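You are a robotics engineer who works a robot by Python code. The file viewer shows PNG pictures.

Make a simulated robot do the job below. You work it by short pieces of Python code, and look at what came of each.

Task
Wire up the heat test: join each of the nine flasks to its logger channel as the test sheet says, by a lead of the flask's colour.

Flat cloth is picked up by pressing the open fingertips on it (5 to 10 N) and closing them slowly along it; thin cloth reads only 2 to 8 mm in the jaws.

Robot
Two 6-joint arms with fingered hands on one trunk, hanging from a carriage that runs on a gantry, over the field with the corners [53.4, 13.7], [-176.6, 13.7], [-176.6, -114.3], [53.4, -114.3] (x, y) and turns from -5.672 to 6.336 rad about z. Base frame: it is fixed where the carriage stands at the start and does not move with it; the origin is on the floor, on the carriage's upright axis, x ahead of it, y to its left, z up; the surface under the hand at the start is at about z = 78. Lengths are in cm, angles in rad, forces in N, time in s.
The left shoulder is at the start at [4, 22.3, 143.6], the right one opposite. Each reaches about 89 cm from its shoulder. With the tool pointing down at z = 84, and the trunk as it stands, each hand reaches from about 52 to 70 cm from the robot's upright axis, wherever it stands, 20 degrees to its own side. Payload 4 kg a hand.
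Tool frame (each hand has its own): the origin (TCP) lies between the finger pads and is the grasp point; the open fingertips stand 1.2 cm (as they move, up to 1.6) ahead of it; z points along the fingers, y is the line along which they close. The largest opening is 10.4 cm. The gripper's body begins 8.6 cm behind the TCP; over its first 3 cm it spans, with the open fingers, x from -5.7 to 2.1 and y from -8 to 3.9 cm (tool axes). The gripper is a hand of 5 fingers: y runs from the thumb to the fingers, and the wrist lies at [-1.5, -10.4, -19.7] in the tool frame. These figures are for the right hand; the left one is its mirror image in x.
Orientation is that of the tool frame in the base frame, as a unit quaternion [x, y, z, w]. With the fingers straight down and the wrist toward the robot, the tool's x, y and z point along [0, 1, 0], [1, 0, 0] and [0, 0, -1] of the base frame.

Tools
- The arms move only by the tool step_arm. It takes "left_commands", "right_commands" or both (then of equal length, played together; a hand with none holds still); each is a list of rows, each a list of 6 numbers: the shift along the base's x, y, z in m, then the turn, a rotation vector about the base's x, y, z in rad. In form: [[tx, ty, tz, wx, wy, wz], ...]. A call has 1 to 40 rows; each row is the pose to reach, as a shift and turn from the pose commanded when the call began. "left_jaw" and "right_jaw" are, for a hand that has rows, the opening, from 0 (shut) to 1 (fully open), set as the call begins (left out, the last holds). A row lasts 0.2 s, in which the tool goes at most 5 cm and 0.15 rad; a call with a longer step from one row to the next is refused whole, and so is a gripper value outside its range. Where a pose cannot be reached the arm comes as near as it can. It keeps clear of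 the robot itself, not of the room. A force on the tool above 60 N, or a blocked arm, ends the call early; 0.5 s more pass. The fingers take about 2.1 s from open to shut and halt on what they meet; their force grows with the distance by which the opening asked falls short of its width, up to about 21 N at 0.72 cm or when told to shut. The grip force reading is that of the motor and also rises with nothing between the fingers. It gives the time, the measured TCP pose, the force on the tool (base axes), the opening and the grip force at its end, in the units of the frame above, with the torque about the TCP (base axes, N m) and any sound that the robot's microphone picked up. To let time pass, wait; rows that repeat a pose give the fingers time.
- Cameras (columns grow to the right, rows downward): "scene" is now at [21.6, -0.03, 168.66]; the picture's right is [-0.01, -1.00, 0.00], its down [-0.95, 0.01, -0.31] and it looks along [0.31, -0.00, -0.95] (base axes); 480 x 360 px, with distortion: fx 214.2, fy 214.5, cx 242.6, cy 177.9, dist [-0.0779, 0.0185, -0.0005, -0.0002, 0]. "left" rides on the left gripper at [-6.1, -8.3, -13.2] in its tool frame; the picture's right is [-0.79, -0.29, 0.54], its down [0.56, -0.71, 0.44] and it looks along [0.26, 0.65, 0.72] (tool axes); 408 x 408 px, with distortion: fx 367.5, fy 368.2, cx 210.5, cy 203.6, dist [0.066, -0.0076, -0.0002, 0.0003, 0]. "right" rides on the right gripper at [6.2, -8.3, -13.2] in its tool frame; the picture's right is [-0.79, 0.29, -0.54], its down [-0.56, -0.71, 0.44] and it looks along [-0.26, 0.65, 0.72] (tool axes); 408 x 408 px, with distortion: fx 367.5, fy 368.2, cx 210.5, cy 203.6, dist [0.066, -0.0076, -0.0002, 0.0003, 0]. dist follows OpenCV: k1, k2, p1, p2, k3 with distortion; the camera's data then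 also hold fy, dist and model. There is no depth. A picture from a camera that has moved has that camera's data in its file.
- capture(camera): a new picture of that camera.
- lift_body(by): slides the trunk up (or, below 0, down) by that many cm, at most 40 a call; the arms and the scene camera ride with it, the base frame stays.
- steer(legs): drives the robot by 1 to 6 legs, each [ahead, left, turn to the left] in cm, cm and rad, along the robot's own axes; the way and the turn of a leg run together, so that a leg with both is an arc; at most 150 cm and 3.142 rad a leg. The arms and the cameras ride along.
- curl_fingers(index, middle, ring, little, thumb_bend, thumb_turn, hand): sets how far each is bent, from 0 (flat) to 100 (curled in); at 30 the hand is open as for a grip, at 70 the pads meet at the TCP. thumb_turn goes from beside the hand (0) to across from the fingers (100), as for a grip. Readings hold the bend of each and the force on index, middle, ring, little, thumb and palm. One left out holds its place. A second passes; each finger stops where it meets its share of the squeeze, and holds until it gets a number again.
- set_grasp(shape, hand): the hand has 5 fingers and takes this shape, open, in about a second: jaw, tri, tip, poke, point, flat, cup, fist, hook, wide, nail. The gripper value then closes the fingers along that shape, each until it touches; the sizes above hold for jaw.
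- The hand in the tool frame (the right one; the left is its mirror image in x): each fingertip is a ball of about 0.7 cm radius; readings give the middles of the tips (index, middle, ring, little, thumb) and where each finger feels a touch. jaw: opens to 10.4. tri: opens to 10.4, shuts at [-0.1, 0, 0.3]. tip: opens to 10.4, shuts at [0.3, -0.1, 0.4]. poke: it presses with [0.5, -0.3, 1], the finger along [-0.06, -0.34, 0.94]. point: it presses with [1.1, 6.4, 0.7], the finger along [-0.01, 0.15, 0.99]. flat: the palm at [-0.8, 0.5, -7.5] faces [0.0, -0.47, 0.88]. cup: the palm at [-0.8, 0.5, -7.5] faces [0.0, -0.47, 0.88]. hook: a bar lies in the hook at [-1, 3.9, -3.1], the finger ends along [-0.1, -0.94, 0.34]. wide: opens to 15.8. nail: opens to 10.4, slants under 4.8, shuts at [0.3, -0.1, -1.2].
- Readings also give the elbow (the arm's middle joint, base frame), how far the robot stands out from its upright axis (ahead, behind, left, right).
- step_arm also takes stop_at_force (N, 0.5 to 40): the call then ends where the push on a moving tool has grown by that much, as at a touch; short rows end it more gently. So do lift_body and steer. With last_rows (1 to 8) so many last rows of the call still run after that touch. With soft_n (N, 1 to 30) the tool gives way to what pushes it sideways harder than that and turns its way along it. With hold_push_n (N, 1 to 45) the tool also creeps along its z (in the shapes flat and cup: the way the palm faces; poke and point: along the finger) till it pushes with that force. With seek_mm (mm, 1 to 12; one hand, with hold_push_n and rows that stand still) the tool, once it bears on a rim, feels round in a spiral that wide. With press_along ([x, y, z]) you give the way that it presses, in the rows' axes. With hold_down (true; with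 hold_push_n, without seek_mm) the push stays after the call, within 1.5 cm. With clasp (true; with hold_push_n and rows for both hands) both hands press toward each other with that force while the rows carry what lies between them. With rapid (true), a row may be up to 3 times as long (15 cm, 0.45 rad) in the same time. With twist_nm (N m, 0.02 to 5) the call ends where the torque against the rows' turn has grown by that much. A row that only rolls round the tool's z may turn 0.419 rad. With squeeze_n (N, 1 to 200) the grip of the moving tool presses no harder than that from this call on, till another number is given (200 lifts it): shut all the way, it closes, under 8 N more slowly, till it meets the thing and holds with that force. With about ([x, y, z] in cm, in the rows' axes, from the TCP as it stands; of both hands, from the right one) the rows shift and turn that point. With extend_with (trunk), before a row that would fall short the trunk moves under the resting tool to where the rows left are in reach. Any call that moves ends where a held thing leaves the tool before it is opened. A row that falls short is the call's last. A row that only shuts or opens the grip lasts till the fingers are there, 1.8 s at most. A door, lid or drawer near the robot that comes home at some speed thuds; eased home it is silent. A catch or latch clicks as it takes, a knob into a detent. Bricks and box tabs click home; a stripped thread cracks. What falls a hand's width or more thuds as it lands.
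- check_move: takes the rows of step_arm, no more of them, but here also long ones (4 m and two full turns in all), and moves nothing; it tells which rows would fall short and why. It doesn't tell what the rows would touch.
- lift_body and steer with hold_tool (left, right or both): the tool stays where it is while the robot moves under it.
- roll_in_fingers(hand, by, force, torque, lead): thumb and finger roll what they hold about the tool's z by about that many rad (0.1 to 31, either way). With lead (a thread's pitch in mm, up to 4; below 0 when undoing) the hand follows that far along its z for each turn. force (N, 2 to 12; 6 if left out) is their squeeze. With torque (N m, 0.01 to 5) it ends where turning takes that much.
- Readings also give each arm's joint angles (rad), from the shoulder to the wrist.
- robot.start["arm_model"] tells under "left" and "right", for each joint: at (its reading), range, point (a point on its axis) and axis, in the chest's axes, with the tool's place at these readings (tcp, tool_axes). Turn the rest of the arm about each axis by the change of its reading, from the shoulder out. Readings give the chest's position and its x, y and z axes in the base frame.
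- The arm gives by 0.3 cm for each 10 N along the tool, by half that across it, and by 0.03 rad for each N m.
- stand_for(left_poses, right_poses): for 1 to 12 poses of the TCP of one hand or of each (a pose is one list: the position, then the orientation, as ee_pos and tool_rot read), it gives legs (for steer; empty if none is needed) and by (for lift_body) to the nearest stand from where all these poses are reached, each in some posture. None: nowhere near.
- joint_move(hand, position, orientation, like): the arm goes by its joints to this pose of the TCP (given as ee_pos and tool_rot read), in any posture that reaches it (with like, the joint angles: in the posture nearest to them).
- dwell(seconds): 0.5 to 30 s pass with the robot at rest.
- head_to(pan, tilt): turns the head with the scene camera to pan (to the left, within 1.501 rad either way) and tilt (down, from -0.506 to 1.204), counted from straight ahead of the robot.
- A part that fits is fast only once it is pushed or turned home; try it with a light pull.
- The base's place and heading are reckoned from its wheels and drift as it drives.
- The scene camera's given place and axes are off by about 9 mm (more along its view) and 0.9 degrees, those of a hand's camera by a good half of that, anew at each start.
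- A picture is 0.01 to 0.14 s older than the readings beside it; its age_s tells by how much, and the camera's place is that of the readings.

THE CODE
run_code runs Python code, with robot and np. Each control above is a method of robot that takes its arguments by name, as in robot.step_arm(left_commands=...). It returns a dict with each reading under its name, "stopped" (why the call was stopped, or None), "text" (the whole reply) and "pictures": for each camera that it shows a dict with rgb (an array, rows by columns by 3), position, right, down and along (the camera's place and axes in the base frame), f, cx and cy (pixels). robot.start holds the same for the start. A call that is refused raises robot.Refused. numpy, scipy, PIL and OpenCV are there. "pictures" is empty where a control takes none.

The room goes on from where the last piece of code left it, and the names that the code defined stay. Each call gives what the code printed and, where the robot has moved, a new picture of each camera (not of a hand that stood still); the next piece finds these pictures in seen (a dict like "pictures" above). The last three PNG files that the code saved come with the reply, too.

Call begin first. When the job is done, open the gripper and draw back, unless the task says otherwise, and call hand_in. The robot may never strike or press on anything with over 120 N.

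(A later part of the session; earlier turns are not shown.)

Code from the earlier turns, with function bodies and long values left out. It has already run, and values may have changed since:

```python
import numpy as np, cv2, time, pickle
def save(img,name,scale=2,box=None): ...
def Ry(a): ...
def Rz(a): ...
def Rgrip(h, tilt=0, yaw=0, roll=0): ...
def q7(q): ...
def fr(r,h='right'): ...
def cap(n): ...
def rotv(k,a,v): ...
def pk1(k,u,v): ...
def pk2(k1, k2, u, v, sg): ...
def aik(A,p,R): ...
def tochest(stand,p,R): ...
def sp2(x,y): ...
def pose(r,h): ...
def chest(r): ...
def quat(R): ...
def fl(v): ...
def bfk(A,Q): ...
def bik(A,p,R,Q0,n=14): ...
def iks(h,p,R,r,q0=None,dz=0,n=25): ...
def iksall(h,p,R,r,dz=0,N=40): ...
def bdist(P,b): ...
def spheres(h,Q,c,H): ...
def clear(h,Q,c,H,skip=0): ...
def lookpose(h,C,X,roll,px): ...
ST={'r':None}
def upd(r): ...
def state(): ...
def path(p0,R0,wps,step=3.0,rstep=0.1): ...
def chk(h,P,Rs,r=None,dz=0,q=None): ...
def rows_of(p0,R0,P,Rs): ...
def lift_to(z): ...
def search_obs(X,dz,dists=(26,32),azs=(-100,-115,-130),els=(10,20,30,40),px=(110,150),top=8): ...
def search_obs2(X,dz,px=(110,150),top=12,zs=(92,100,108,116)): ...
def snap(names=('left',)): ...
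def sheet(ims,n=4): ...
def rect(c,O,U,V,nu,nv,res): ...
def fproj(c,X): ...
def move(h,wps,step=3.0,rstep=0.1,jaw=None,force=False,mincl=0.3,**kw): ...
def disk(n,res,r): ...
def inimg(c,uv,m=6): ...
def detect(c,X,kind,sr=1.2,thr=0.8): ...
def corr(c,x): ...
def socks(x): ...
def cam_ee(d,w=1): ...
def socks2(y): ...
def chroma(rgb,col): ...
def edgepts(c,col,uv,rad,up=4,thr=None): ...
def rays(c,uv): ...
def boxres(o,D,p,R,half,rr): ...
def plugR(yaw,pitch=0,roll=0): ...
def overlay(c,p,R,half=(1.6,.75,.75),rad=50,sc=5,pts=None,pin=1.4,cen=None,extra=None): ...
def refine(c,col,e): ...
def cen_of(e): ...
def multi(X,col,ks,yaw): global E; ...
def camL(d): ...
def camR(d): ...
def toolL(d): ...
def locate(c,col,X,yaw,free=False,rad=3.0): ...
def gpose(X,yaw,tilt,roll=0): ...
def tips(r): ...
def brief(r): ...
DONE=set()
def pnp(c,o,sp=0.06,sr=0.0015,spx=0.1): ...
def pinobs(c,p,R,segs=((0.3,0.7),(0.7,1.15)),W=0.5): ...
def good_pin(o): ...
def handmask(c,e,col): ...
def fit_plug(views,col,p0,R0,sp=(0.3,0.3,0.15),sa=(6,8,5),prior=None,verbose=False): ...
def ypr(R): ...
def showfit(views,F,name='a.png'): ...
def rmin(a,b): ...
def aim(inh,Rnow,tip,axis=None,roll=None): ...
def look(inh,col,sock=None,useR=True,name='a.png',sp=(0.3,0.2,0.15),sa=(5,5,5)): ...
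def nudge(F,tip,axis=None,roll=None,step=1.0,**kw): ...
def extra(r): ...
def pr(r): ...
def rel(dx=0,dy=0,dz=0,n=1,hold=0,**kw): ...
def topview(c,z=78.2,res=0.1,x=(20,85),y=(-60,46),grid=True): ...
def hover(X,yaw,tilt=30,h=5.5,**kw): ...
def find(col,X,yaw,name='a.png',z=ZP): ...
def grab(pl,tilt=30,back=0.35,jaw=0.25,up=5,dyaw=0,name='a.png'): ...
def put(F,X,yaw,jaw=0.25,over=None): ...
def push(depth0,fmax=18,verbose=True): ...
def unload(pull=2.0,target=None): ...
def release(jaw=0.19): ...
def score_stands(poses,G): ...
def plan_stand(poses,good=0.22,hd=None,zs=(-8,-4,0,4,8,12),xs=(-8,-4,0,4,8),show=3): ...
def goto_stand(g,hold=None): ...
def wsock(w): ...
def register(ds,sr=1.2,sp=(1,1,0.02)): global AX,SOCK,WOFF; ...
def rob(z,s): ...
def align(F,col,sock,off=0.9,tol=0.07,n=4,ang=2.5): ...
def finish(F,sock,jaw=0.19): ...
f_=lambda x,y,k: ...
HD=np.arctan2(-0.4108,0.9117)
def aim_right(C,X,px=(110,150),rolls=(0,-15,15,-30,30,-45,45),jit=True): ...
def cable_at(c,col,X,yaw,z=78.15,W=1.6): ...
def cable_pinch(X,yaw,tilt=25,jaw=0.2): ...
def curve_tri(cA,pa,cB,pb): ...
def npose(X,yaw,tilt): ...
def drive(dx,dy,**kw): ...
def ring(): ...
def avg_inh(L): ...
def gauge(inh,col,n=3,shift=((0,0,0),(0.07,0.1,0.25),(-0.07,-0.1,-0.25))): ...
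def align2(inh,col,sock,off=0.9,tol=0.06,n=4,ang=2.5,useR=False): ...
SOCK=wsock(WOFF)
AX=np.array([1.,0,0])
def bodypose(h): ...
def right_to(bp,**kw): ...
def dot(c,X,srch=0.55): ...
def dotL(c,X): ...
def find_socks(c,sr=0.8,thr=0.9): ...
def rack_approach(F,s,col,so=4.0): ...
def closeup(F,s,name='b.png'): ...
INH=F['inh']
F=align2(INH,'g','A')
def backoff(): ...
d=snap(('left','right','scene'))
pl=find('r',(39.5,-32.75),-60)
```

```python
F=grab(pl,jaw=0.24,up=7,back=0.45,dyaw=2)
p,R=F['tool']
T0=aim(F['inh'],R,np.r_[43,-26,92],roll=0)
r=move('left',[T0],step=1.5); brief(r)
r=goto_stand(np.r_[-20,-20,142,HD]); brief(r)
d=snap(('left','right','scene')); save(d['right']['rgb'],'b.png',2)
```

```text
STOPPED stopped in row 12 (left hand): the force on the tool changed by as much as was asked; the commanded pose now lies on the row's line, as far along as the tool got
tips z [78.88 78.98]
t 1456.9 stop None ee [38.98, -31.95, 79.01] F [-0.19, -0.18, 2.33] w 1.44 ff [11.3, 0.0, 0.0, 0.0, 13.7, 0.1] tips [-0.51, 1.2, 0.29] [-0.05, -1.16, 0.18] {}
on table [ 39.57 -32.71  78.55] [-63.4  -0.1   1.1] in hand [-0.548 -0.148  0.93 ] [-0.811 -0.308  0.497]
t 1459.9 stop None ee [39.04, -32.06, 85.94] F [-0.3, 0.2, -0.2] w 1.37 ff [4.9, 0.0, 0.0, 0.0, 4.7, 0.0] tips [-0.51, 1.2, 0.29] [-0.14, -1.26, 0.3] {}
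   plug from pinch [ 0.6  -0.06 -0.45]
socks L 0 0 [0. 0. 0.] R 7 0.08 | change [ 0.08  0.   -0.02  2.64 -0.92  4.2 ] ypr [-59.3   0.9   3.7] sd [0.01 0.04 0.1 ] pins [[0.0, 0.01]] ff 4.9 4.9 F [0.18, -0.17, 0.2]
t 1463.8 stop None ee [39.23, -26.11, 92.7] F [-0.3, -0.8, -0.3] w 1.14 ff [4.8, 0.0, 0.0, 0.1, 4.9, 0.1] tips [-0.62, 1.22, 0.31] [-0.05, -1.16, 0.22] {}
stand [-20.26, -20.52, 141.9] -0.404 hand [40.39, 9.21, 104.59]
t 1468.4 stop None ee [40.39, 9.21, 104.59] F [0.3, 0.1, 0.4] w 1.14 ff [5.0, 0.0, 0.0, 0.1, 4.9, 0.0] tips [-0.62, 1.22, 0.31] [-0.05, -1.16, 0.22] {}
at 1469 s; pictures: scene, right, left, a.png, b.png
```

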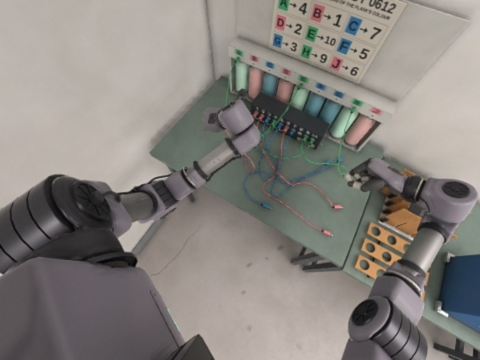

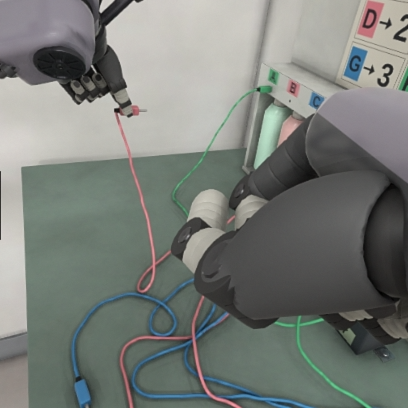

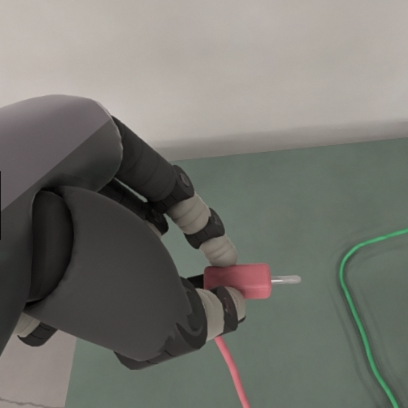

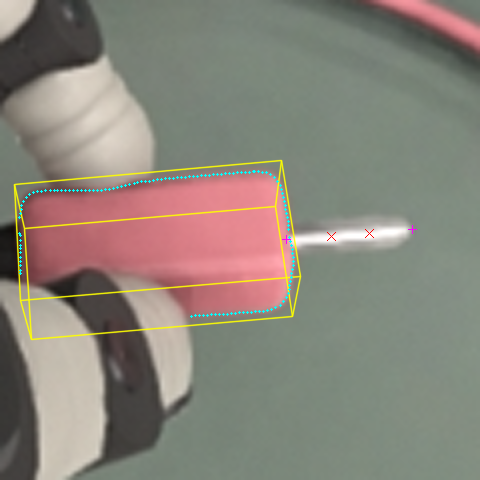

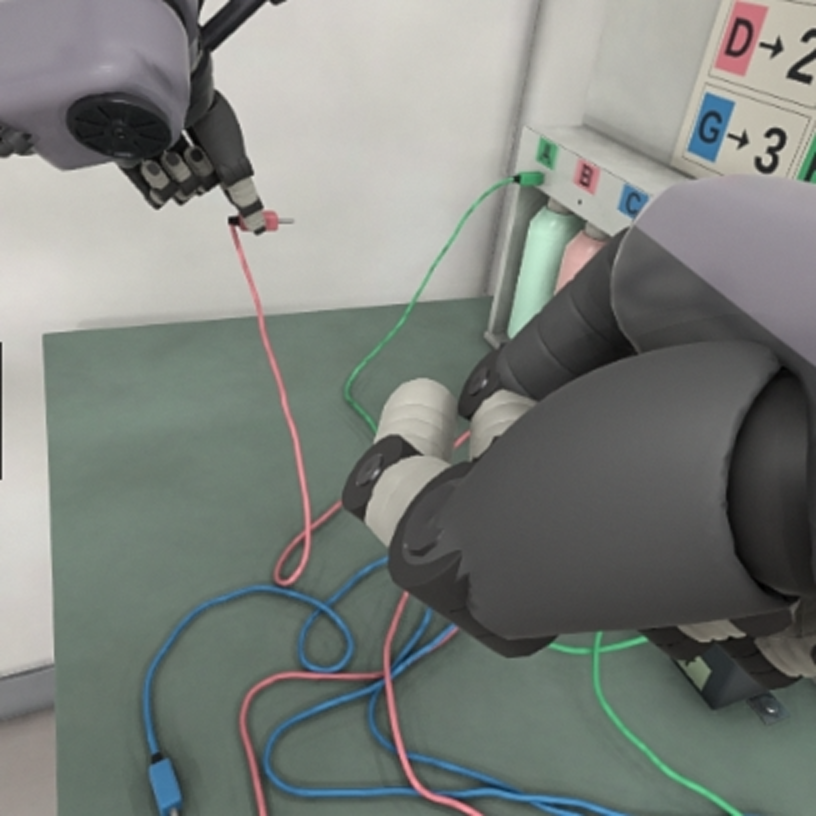

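```python
p,R=pose(ST['r'],'left'); move('left',(p+[-1,-8,-1],R),step=2)
r=goto_stand(np.r_[4,-5.5,142,HD]); brief(r)
F=rack_approach(F,'B','r'); INH=F['inh']
```

```text
stand [4.27, -5.7, 141.92] -0.406 hand [64.02, 16.17, 103.61]
t 1472.7 stop None ee [64.02, 16.17, 103.61] F [0.1, 0.5, -0.2] w 1.21 ff [5.5, 0.0, 0.0, 0.0, 5.4, 0.1] tips [-0.64, 1.08, 0.39] [-0.17, -1.21, 0.31] {}
registered [-0.068  0.009 -0.001] sd [0.088 0.05  0.003] n [1, 2] max res 0.5
   plug from pinch [ 0.56  0.02 -0.5 ]
socks L 0 0 [0. 0. 0.] R 2 0.01 | change [-0.01  0.02 -0.04 -2.38  1.67  0.02] ypr [ 0.  -1.7  1.3] sd [0.01 0.02 0.04] pins [[-0.0, 0.01], [0.03, 0.02]] ff 5.4 5.3 F [0.06, 0.04, -0.35]
   tip - socket [-4.206 -0.12  -0.08 ]
   plug from pinch [ 0.55  0.01 -0.5 ]
socks L 0 0 [0. 0. 0.] R 2 0.01 | change [-0.02 -0.02 -0.02  0.61 -0.66 -1.64] ypr [-1.6 -1.1  1.9] sd [0.01 0.03 0.06] pins [[0.0, 0.01], [0.02, None]] ff 4.9 5.0 F [-0.06, -0.15, -0.22]
   tip - socket [-4.229 -0.219 -0.06 ]
   plug from pinch [ 0.53 -0.02 -0.47]
socks L 1 0.0 [-0.01  0.01  0.  ] R 2 0.02 | change [ 0.   -0.02  0.06  0.97 -2.09 -0.88] ypr [-1.2  2.1  3. ] sd [0.01 0.03 0.05] pins [[0.0, 0.01], [None, -0.01]] ff 5.0 4.8 F [-0.13, 0.13, 0.02]
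   tip - socket [-3.642 -0.035  0.123]
at 1478 s; pictures: scene, right, left, c.png, b.png
```

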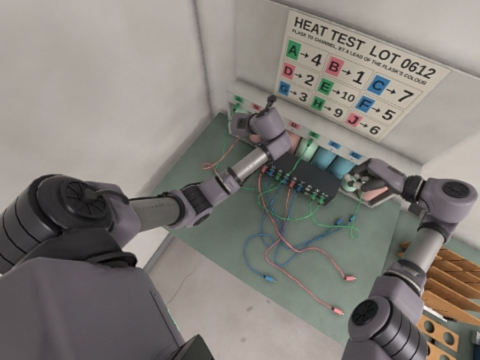

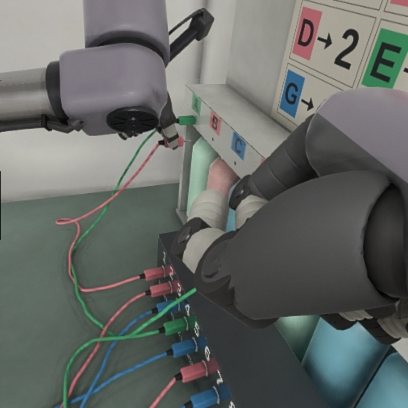

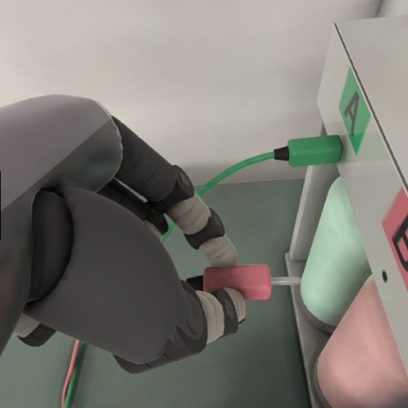

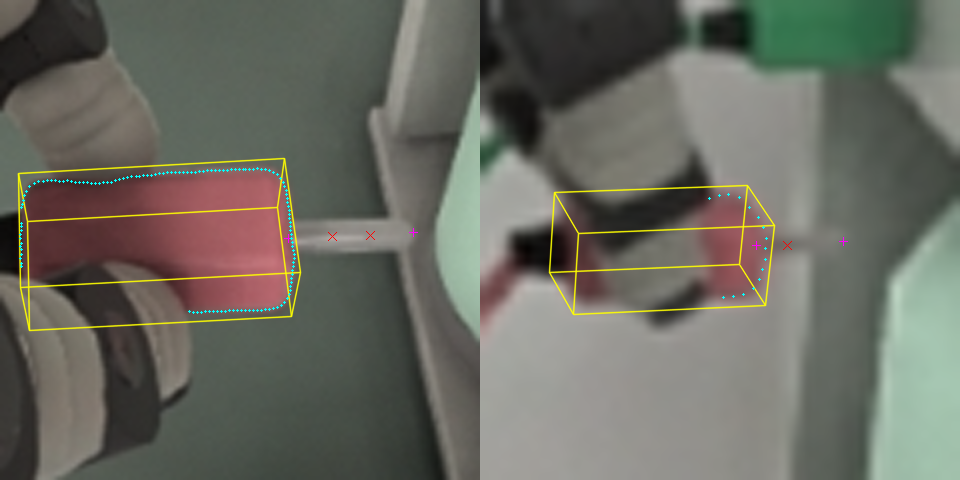

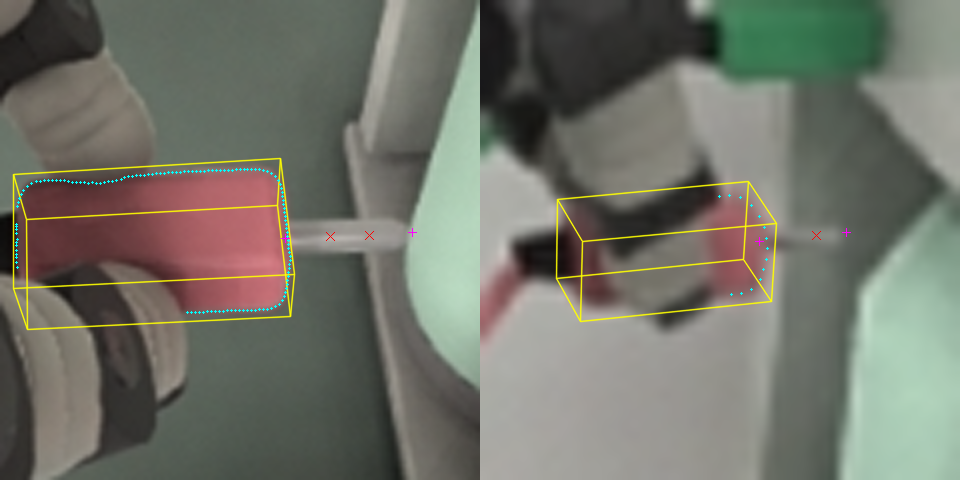

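```python
nudge(F,SOCK['B']-5.6*AX)
F=look(F['inh'],'r','B',sp=(0.2,0.1,0.1),sa=(3,3,4),name='b.png')
nudge(F,SOCK['B']-1.9*AX)
F=look(F['inh'],'r','B',sp=(0.2,0.1,0.1),sa=(3,3,4),name='c.png')
```

```text
plug from pinch [ 0.54 -0.   -0.5 ]
socks L 0 0 [0. 0. 0.] R 2 0.02 | change [-0.    0.02 -0.05 -0.48  1.83  0.76] ypr [ 1.1 -1.6  2.3] sd [0.01 0.02 0.04] pins [[-0.0, 0.01], [0.0, 0.02]] ff 4.9 5.0 F [0.16, 0.07, -0.11]
   tip - socket [-5.604  0.098 -0.191]
   plug from pinch [ 0.53 -0.   -0.5 ]
socks L 1 0.0 [-0.05  0.03  0.01] R 2 0.04 | change [ 0.   -0.01  0.01  0.18 -1.26 -0.61] ypr [-0.8  1.1  2.4] sd [0.01 0.04 0.1 ] pins [[None, 0.02], [None, None]] ff 4.9 4.9 F [-0.41, 0.45, 0.15]
   tip - socket [-1.921 -0.063  0.253]
at 1481 s; pictures: scene, left, b.png, c.png
```

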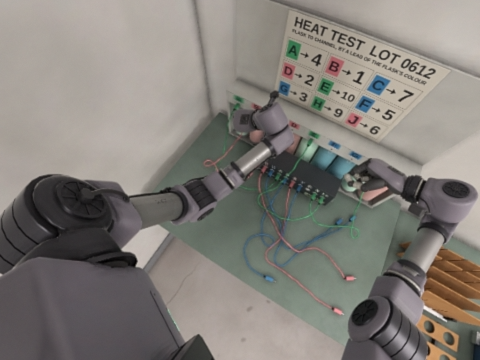

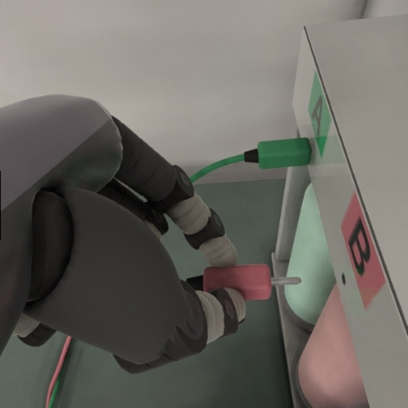

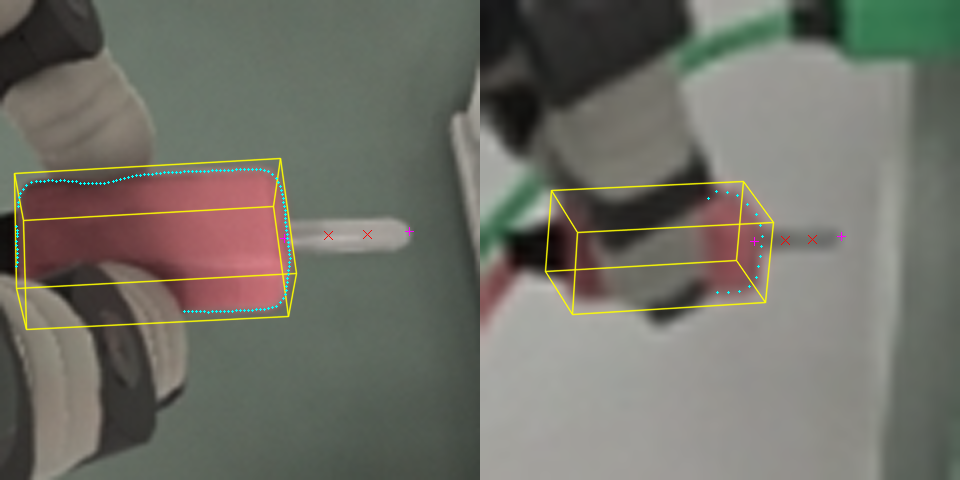

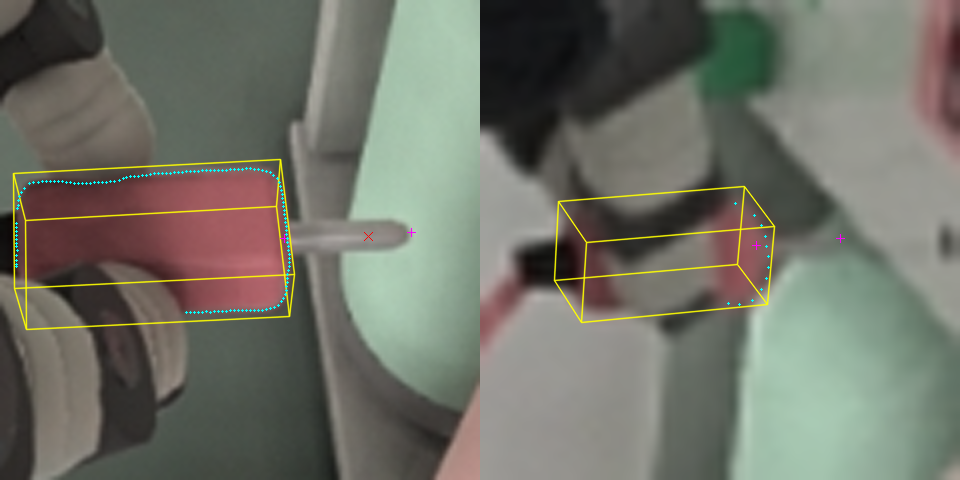

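```python
nudge(F,SOCK['B']-5.6*AX)
F=look(F['inh'],'r','B',sp=(0.2,0.1,0.1),sa=(3,3,4),name=None)
F=look(F['inh'],'r','B',sp=(0.2,0.1,0.1),sa=(3,3,4),name='c.png'); INH=F['inh']
nudge(F,SOCK['B']-1.0*AX)
F=align2(INH,'r','B',tol=0.08,n=2); closeup(F,'B')
```

```text
plug from pinch [ 0.59  0.02 -0.55]
socks L 0 0 [0. 0. 0.] R 2 0.01 | change [ 0.05  0.05 -0.05 -1.87  2.18  4.29] ypr [ 4.1 -2.   0.5] sd [0.01 0.02 0.04] pins [[-0.01, 0.01], [0.03, 0.01]] ff 5.3 5.4 F [0.13, -0.17, -0.65]
   tip - socket [-5.453  0.369 -0.214]
   plug from pinch [ 0.6   0.03 -0.56]
socks L 0 0 [0. 0. 0.] R 2 0.01 | change [ 0.    0.   -0.01 -0.82  0.74  0.5 ] ypr [ 4.6 -2.7 -0.3] sd [0.01 0.02 0.04] pins [[-0.0, 0.01], [0.02, 0.01]] ff 5.4 5.5 F [0.28, -0.13, -0.15]
   tip - socket [-5.444  0.399 -0.251]
   plug from pinch [ 0.54 -0.05 -0.49]
socks L 1 0.0 [-0.02 -0.05  0.01] R 2 0.11 | change [-0.03 -0.03 -0.    1.   -0.07 -1.29] ypr [-0.9 -0.   0.5] sd [0.01 0.02 0.03] pins [[0.01, 0.01]] ff 5.2 5.2 F [-0.62, -0.19, -0.34]
   tip - socket [-1.152 -0.121 -0.142]
   plug from pinch [ 0.54 -0.05 -0.49]
socks L 1 0.0 [ 0.03 -0.01 -0.01] R 2 0.02 | change [-0.04 -0.03 -0.    0.98 -0.07 -1.26] ypr [-0.9 -0.   0.5] sd [0.01 0.02 0.03] pins [[0.01, 0.01]] ff 5.2 5.2 F [-0.09, 0.07, -0.2]
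   tip - socket [-0.929  0.047  0.05 ]
at 1487 s; pictures: scene, left, c.png, a.png, b.png
```

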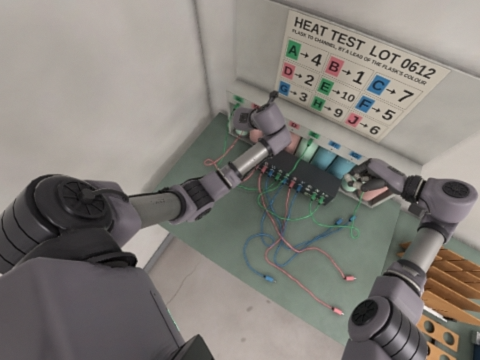

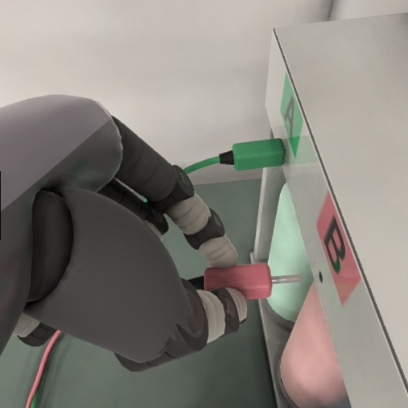

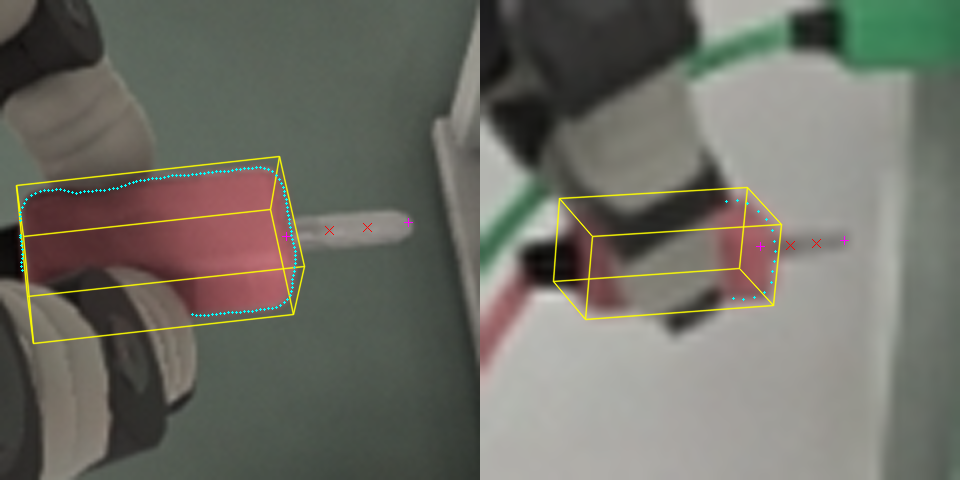

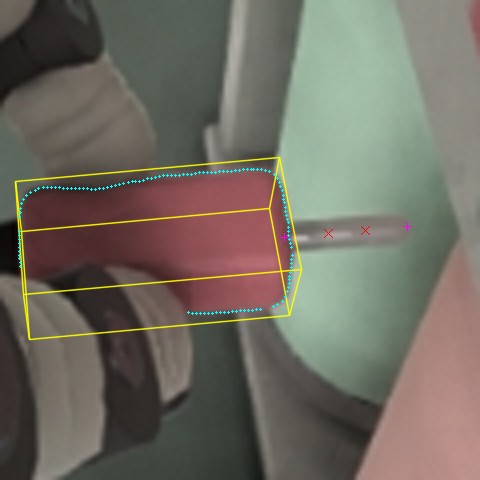

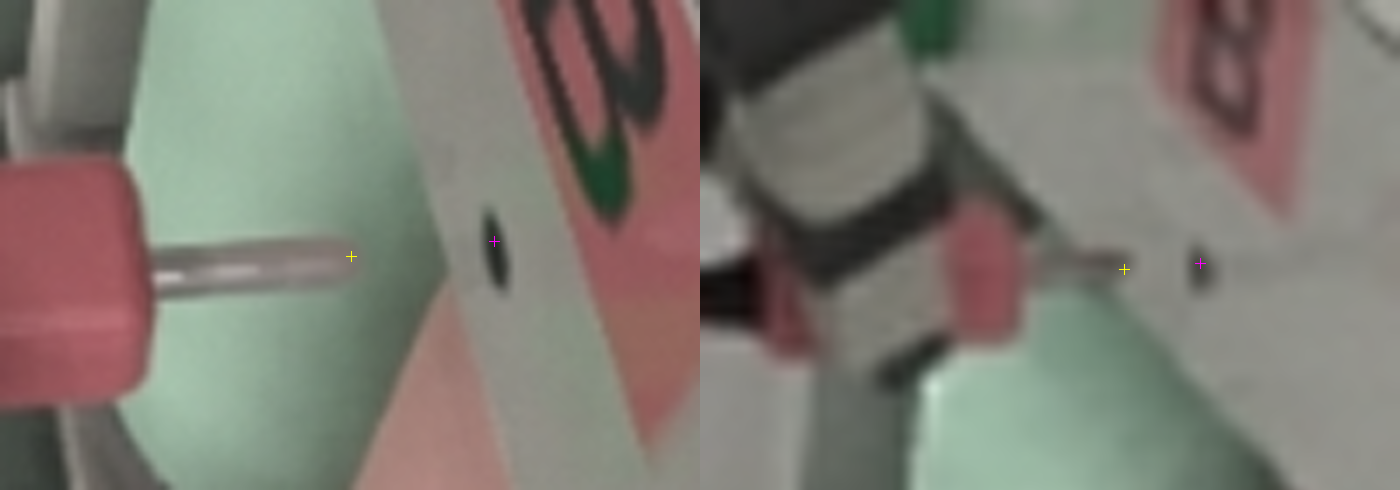

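```python
rel(0,-0.03,-0.08,hold=1)
print(finish(F,'B',jaw=0.22),DONE)
```

```text
0.16:-0.1,0.4,-0.2 | 0.29:-1.1,0.4,-0.3 | 0.57:-2.4,0.9,-0.1 | 0.83:-2.5,1.5,0.2 | 1.03:-6.0,1.4,0.5 | 1.05:-8.7,0.1,1.2 | 1.26:-13.3,-0.1,1.1 | 1.75:-11.3,-0.6,0.1 snap | 1.75:-14.1,-1.2,1.3
75.14:-7.9,-0.1,-0.6 | 75.07:-2.5,-0.5,-1.6 | 74.80:0.3,-0.3,-0.7 | 74.77:3.0,-0.2,0.3
True {'6', '3', '7', '4', '9', 'E', 'A', '1', 'B', '2', 'H', '5', '10'}
at 1506 s; pictures: scene, left
```

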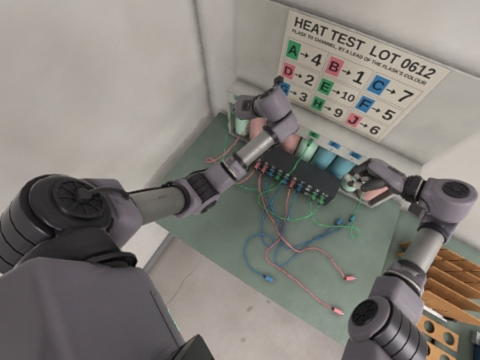

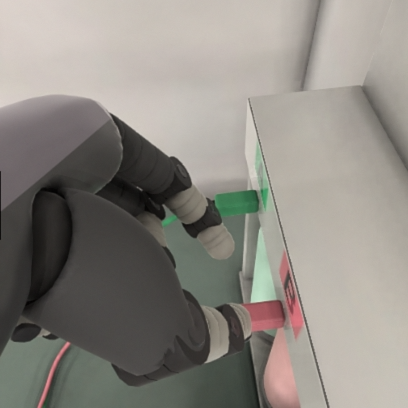

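```python
backoff()
r=goto_stand(np.r_[-20,-14,142,HD])
move('left',gpose((41,14,102),-15,30),step=2)
r=goto_stand(np.r_[-21,-40,142,HD])
d=snap(('left','right','scene')); save(d['right']['rgb'],'b.png',2); save(d['scene']['rgb'],'c.png',5,(130,30,330,200))
r=goto_stand(np.r_[-18,-69,130,HD])
hover((44.9,-46.1),-55,h=6)
pl=find('r',(44.9,-46.1),-58)
```

```text
stand [-20.1, -14.1, 141.96] -0.402 hand [44.38, 8.04, 107.27]
stand [-21.07, -40.09, 142.02] -0.406 hand [39.44, -11.85, 102.21]
stand [-18.01, -69.26, 130.12] -0.408 hand [42.36, -41.08, 90.24]
plug [ 44.96 -46.1   78.55] -58.9 inliers 0.92
at 1521 s; pictures: scene, right, left, b.png, c.png, a.png
```

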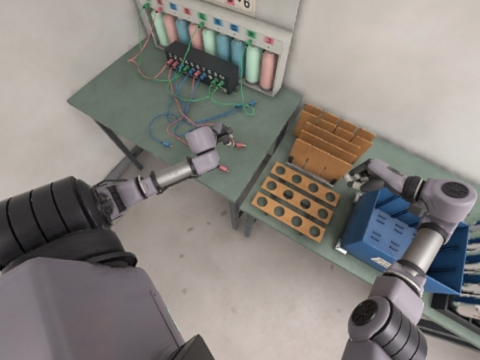

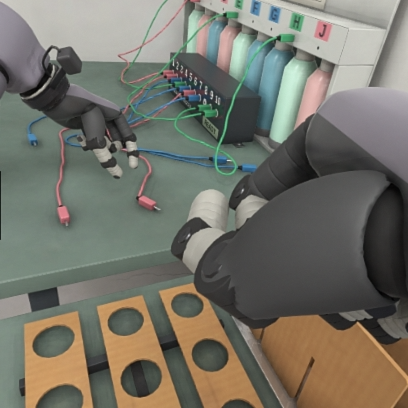

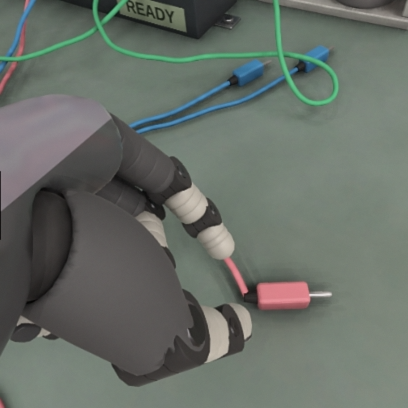

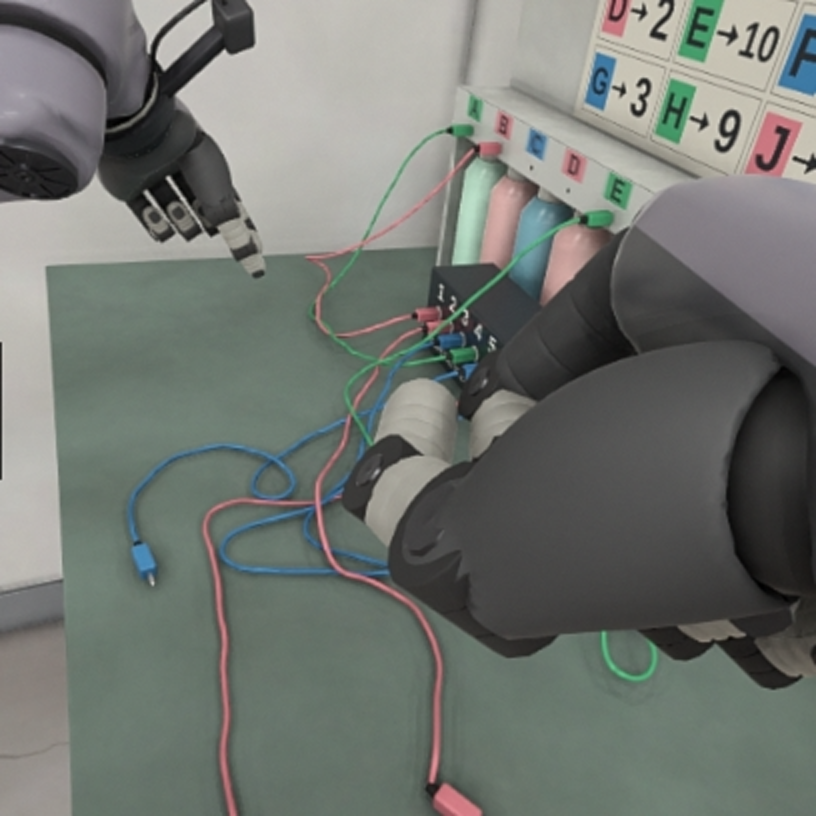

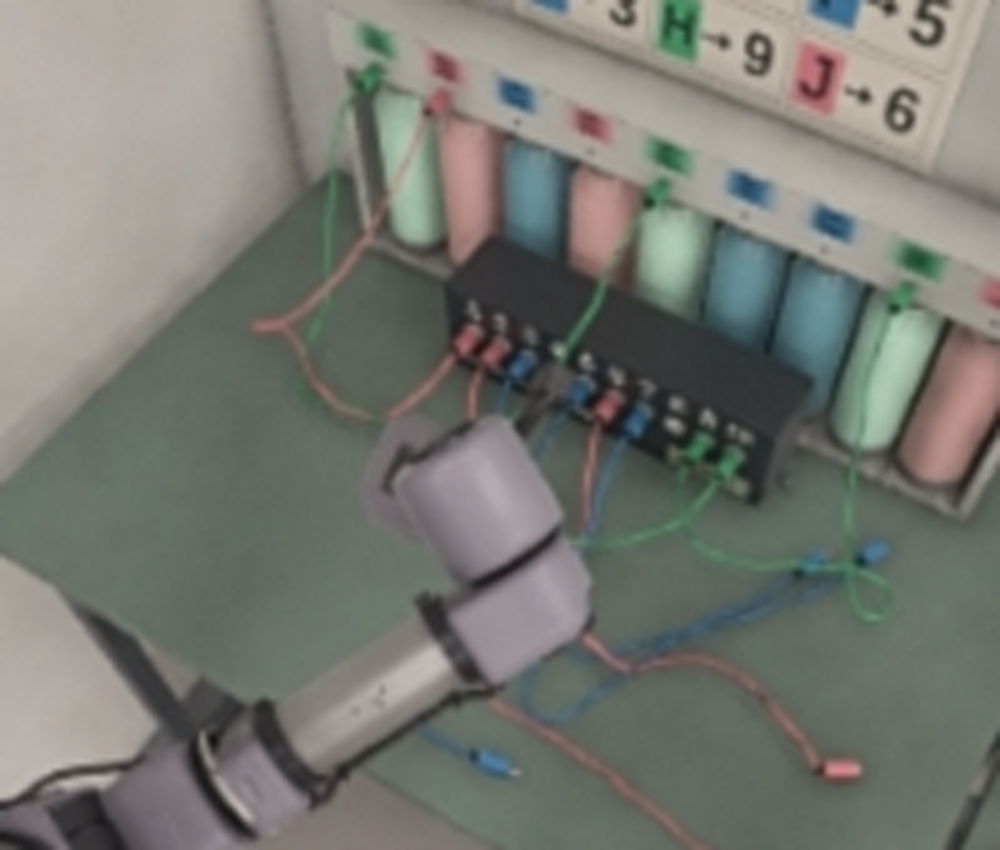

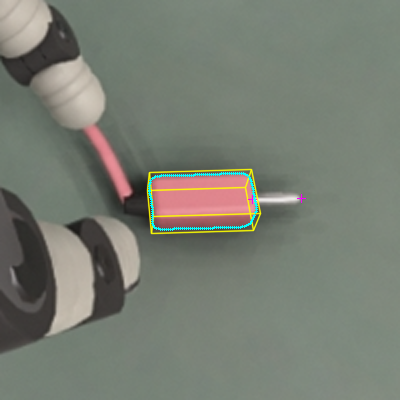

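```python
F=grab(pl,jaw=0.24,up=7,back=0.35,dyaw=2)
p,R=F['tool']
T0=aim(F['inh'],R,np.r_[47,-38,92],roll=0)
r=move('left',[T0],step=1.5); brief(r)
r=goto_stand(np.r_[-32,-45,134,HD]); brief(r)
r=goto_stand(np.r_[-30,-20,138,HD]); brief(r)
d=snap(('left','right','scene')); save(d['right']['rgb'],'b.png',2); save(d['scene']['rgb'],'c.png',5,(170,50,370,220))
```

```text
STOPPED stopped in row 12 (left hand): the force on the tool changed by as much as was asked; the commanded pose now lies on the row's line, as far along as the tool got
tips z [78.92 78.98]
t 1528.6 stop None ee [44.37, -45.5, 79.2] F [-0.69, -1.16, 4.73] w 0.56 ff [15.0, 0.0, 0.0, 0.1, 20.1, 0.0] tips [-0.6, 0.73, 0.4] [0.16, -1.31, 0.2] {}
on table [ 44.75 -46.19  78.56] [-63.2  -0.2   1.7] in hand [-0.262 -0.211  0.94 ] [-0.803 -0.325  0.5  ]
t 1531.4 stop None ee [44.19, -45.42, 86.02] F [0.1, -0.3, -0.5] w 0.53 ff [8.0, 0.1, 0.0, 0.1, 8.1, 0.0] tips [-0.66, 0.98, 0.35] [-0.12, -1.25, 0.18] {}
   plug from pinch [ 0.33  0.02 -0.56]
socks L 0 0 [0. 0. 0.] R 5 0.13 | change [ 0.06  0.05  0.05  0.52 -0.91  3.49] ypr [-59.8   0.5   2.2] sd [0.01 0.05 0.11] pins [[-0.0, 0.0]] ff 7.7 7.7 F [0.07, 0.23, -0.4]
t 1534.5 stop None ee [43.48, -37.96, 92.49] F [0.3, -0.6, -0.9] w 0.34 ff [7.6, 0.0, 0.0, 0.0, 7.8, 0.0] tips [-0.66, 0.87, 0.51] [0.0, -1.32, 0.35] {}
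stand [-32.2, -45.1, 133.97] -0.407 hand [29.59, -14.03, 96.37]
t 1537.8 stop None ee [29.59, -14.03, 96.37] F [-0.1, 0.4, -0.1] w 0.34 ff [7.6, 0.1, 0.0, 0.0, 7.5, 0.0] tips [-0.66, 0.87, 0.51] [0.0, -1.32, 0.35] {}
stand [-30.27, -20.51, 137.68] -0.412 hand [31.36, 10.89, 100.3]
t 1541.3 stop None ee [31.36, 10.89, 100.3] F [0.7, -0.1, -0.1] w 0.5 ff [8.0, 0.0, 0.1, 0.0, 7.9, 0.0] tips [-0.61, 0.87, 0.44] [-0.01, -1.35, 0.28] {}
at 1542 s; pictures: scene, right, left, a.png, b.png, c.png
```

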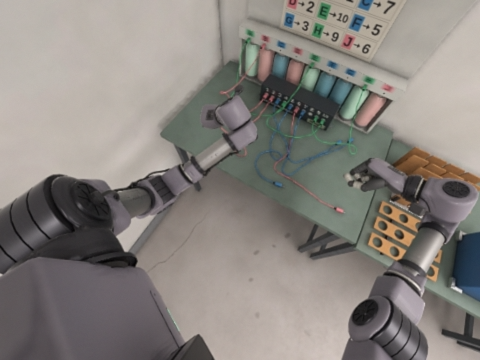

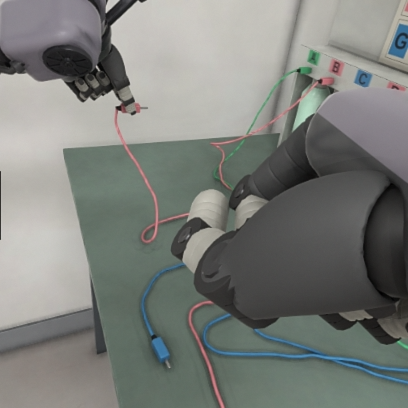

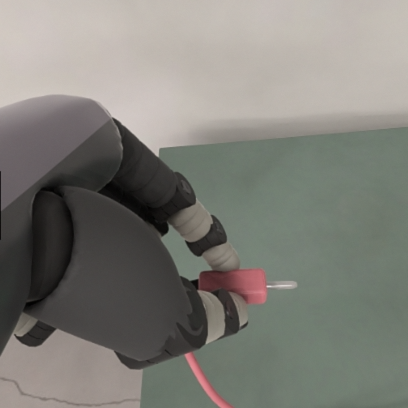

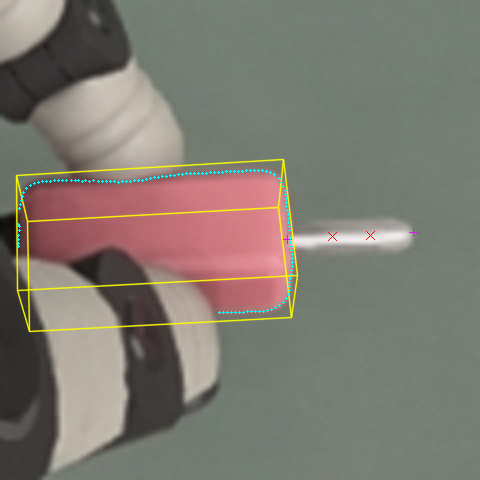

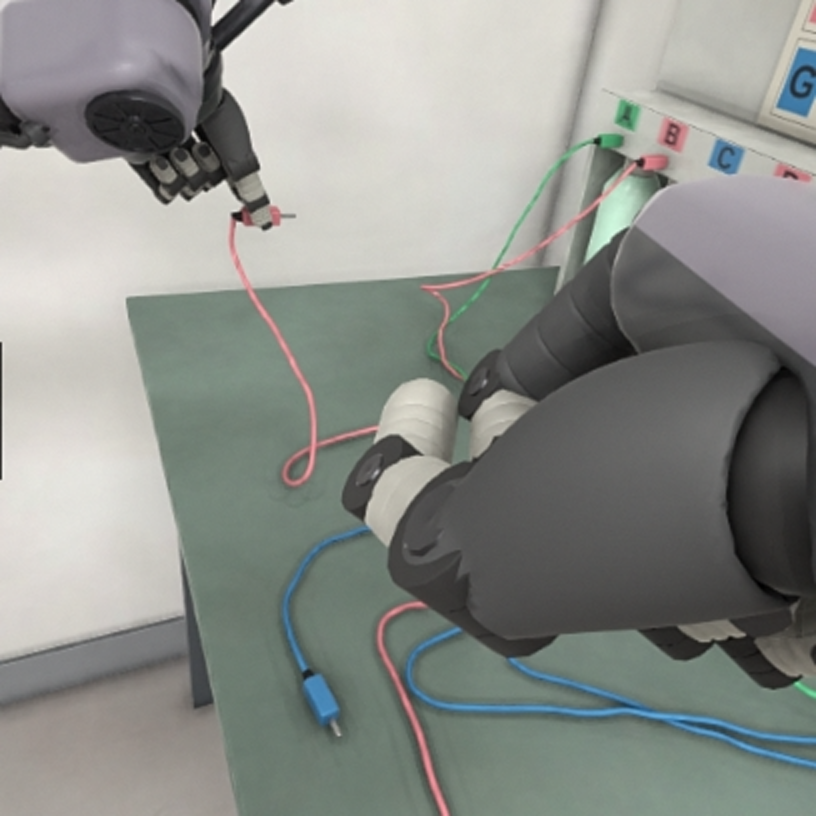

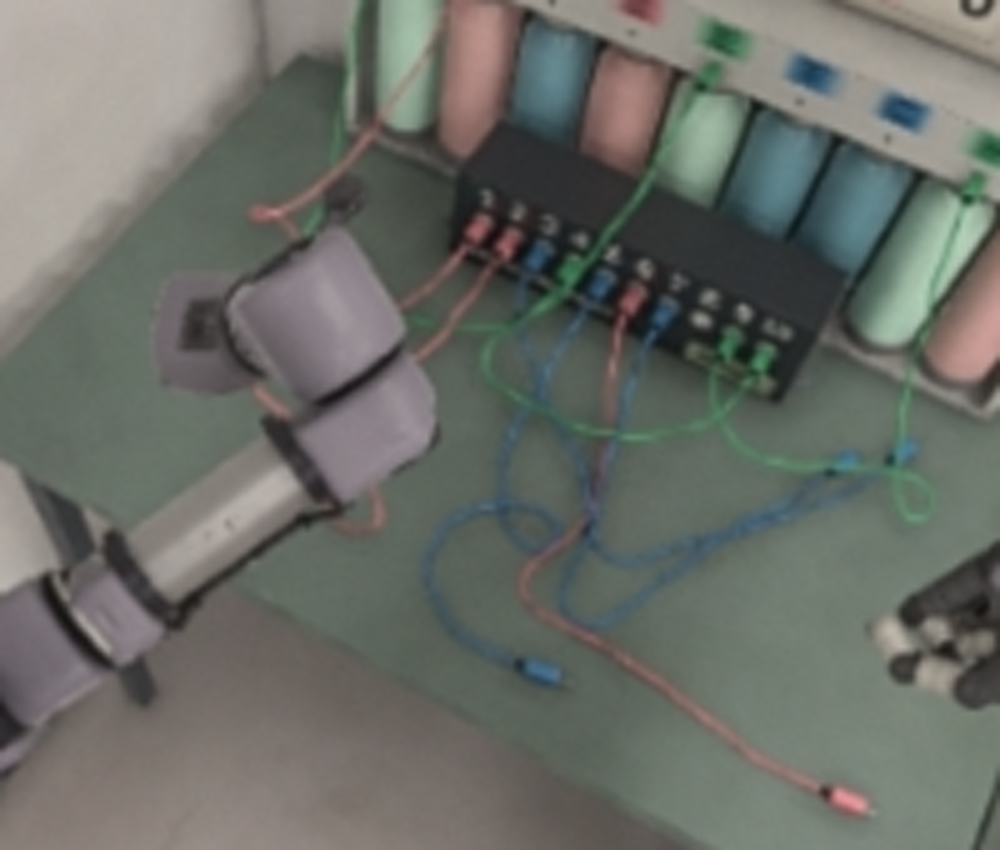

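```python
p,R=pose(ST['r'],'left'); move('left',(p+[-2,-8,0],R),step=2)
r=goto_stand(np.r_[4,-21.5,142,HD]); brief(r)
F=rack_approach(F,'D','r'); INH=F['inh']
```

```text
stand [3.62, -21.17, 142.09] -0.408 hand [63.32, 2.35, 104.82]
t 1547.0 stop None ee [63.32, 2.35, 104.82] F [-0.9, 0.4, 1.2] w 0.43 ff [8.1, 0.0, 0.0, 0.1, 8.1, 0.0] tips [-0.61, 0.87, 0.44] [-0.03, -1.31, 0.35] {}
registered [-0.05  -0.009  0.   ] sd [0.043 0.04  0.001] n [2, 3] max res 0.7
   plug from pinch [ 0.3  -0.01 -0.4 ]
socks L 2 0.0 [ 0.01 -0.01  0.  ] R 3 0.03 | change [ 0.01 -0.05  0.01 -0.28  0.34  1.2 ] ypr [ 0.9 -0.5  2. ] sd [0.01 0.02 0.04] pins [[-0.01, 0.0], [0.01, -0.0]] ff 7.8 7.8 F [0.53, -0.06, -0.25]
   tip - socket [-4.225 -0.167 -0.046]
   plug from pinch [ 0.3  -0.02 -0.39]
socks L 2 0.0 [ 0.01 -0.01  0.  ] R 3 0.03 | change [-0.   -0.01  0.01 -0.01  0.6   0.34] ypr [ 1.3 -1.1  2. ] sd [0.01 0.02 0.04] pins [[-0.0, 0.0], [0.01, 0.0]] ff 7.8 7.9 F [0.06, -0.32, -0.34]
   tip - socket [-4.228 -0.156 -0.059]
   plug from pinch [ 0.3  -0.01 -0.4 ]
socks L 2 0.01 [-0.01  0.03  0.02] R 3 0.03 | change [ 0.    0.01 -0.01 -0.38 -0.   -0.04] ypr [0.2 0.2 1.2] sd [0.01 0.02 0.04] pins [[-0.0, 0.0], [0.0, 0.01]] ff 7.8 7.8 F [0.06, 0.57, -0.3]
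   tip - socket [-3.71   0.     0.016]
at 1553 s; pictures: scene, right, left, c.png, b.png
```

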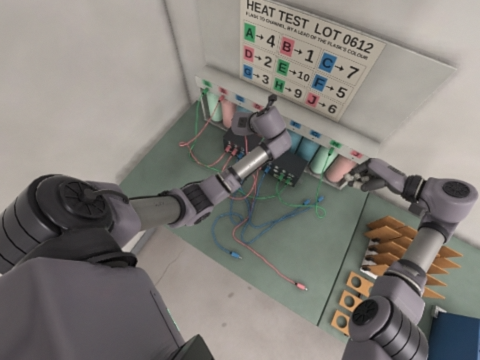

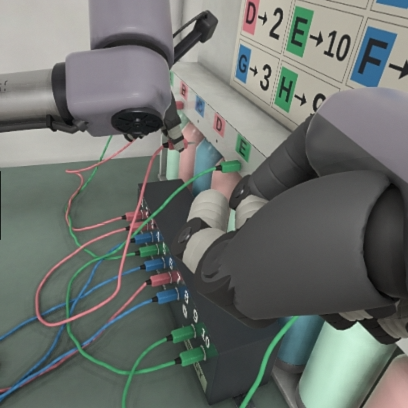

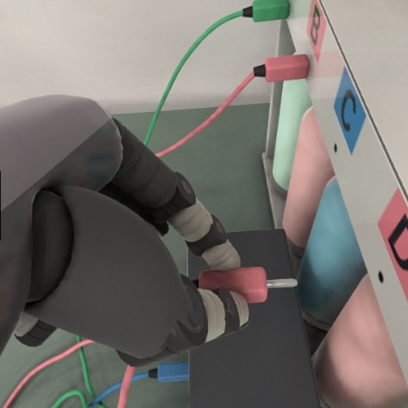

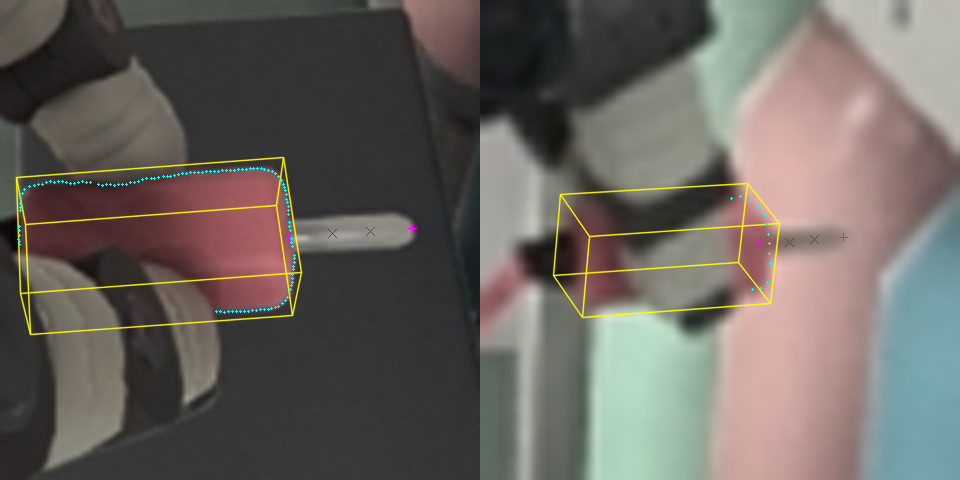

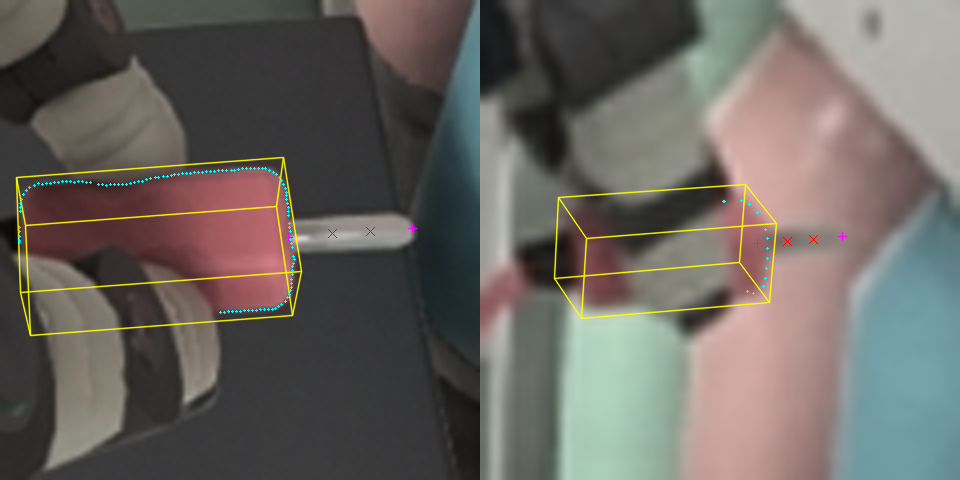

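```python
F=align2(INH,'r','D',tol=0.08,n=3); closeup(F,'D')
```

```text
plug from pinch [ 0.3  -0.01 -0.4 ]
socks L 2 0.01 [-0.    0.03  0.02] R 3 0.03 | change [-0.    0.    0.   -0.02 -0.05 -0.07] ypr [0.1 0.2 1.2] sd [0.01 0.02 0.03] pins [[-0.0, 0.0]] ff 7.9 7.8 F [-0.08, 0.05, -0.6]
   tip - socket [-3.705  0.003  0.022]
   plug from pinch [ 0.29 -0.01 -0.4 ]
socks L 2 0.01 [-0.05 -0.01 -0.  ] R 2 0.04 | change [-0.01 -0.    0.    0.13 -0.05 -0.08] ypr [0.2 0.3 1.4] sd [0.01 0.02 0.03] pins [[-0.0, 0.0]] ff 7.8 7.8 F [-0.35, 0.02, -0.01]
   tip - socket [-0.914  0.117 -0.064]
   plug from pinch [ 0.29 -0.02 -0.4 ]
socks L 2 0.01 [-0.1   0.03 -0.  ] R 2 0.04 | change [-0.01 -0.    0.    0.28 -0.03 -0.08] ypr [0.2 0.2 1.5] sd [0.01 0.02 0.03] pins [[-0.0, 0.0]] ff 7.8 7.8 F [0.42, 0.63, -0.24]
   tip - socket [-0.85   0.003 -0.002]
at 1556 s; pictures: scene, left, a.png, b.png
```

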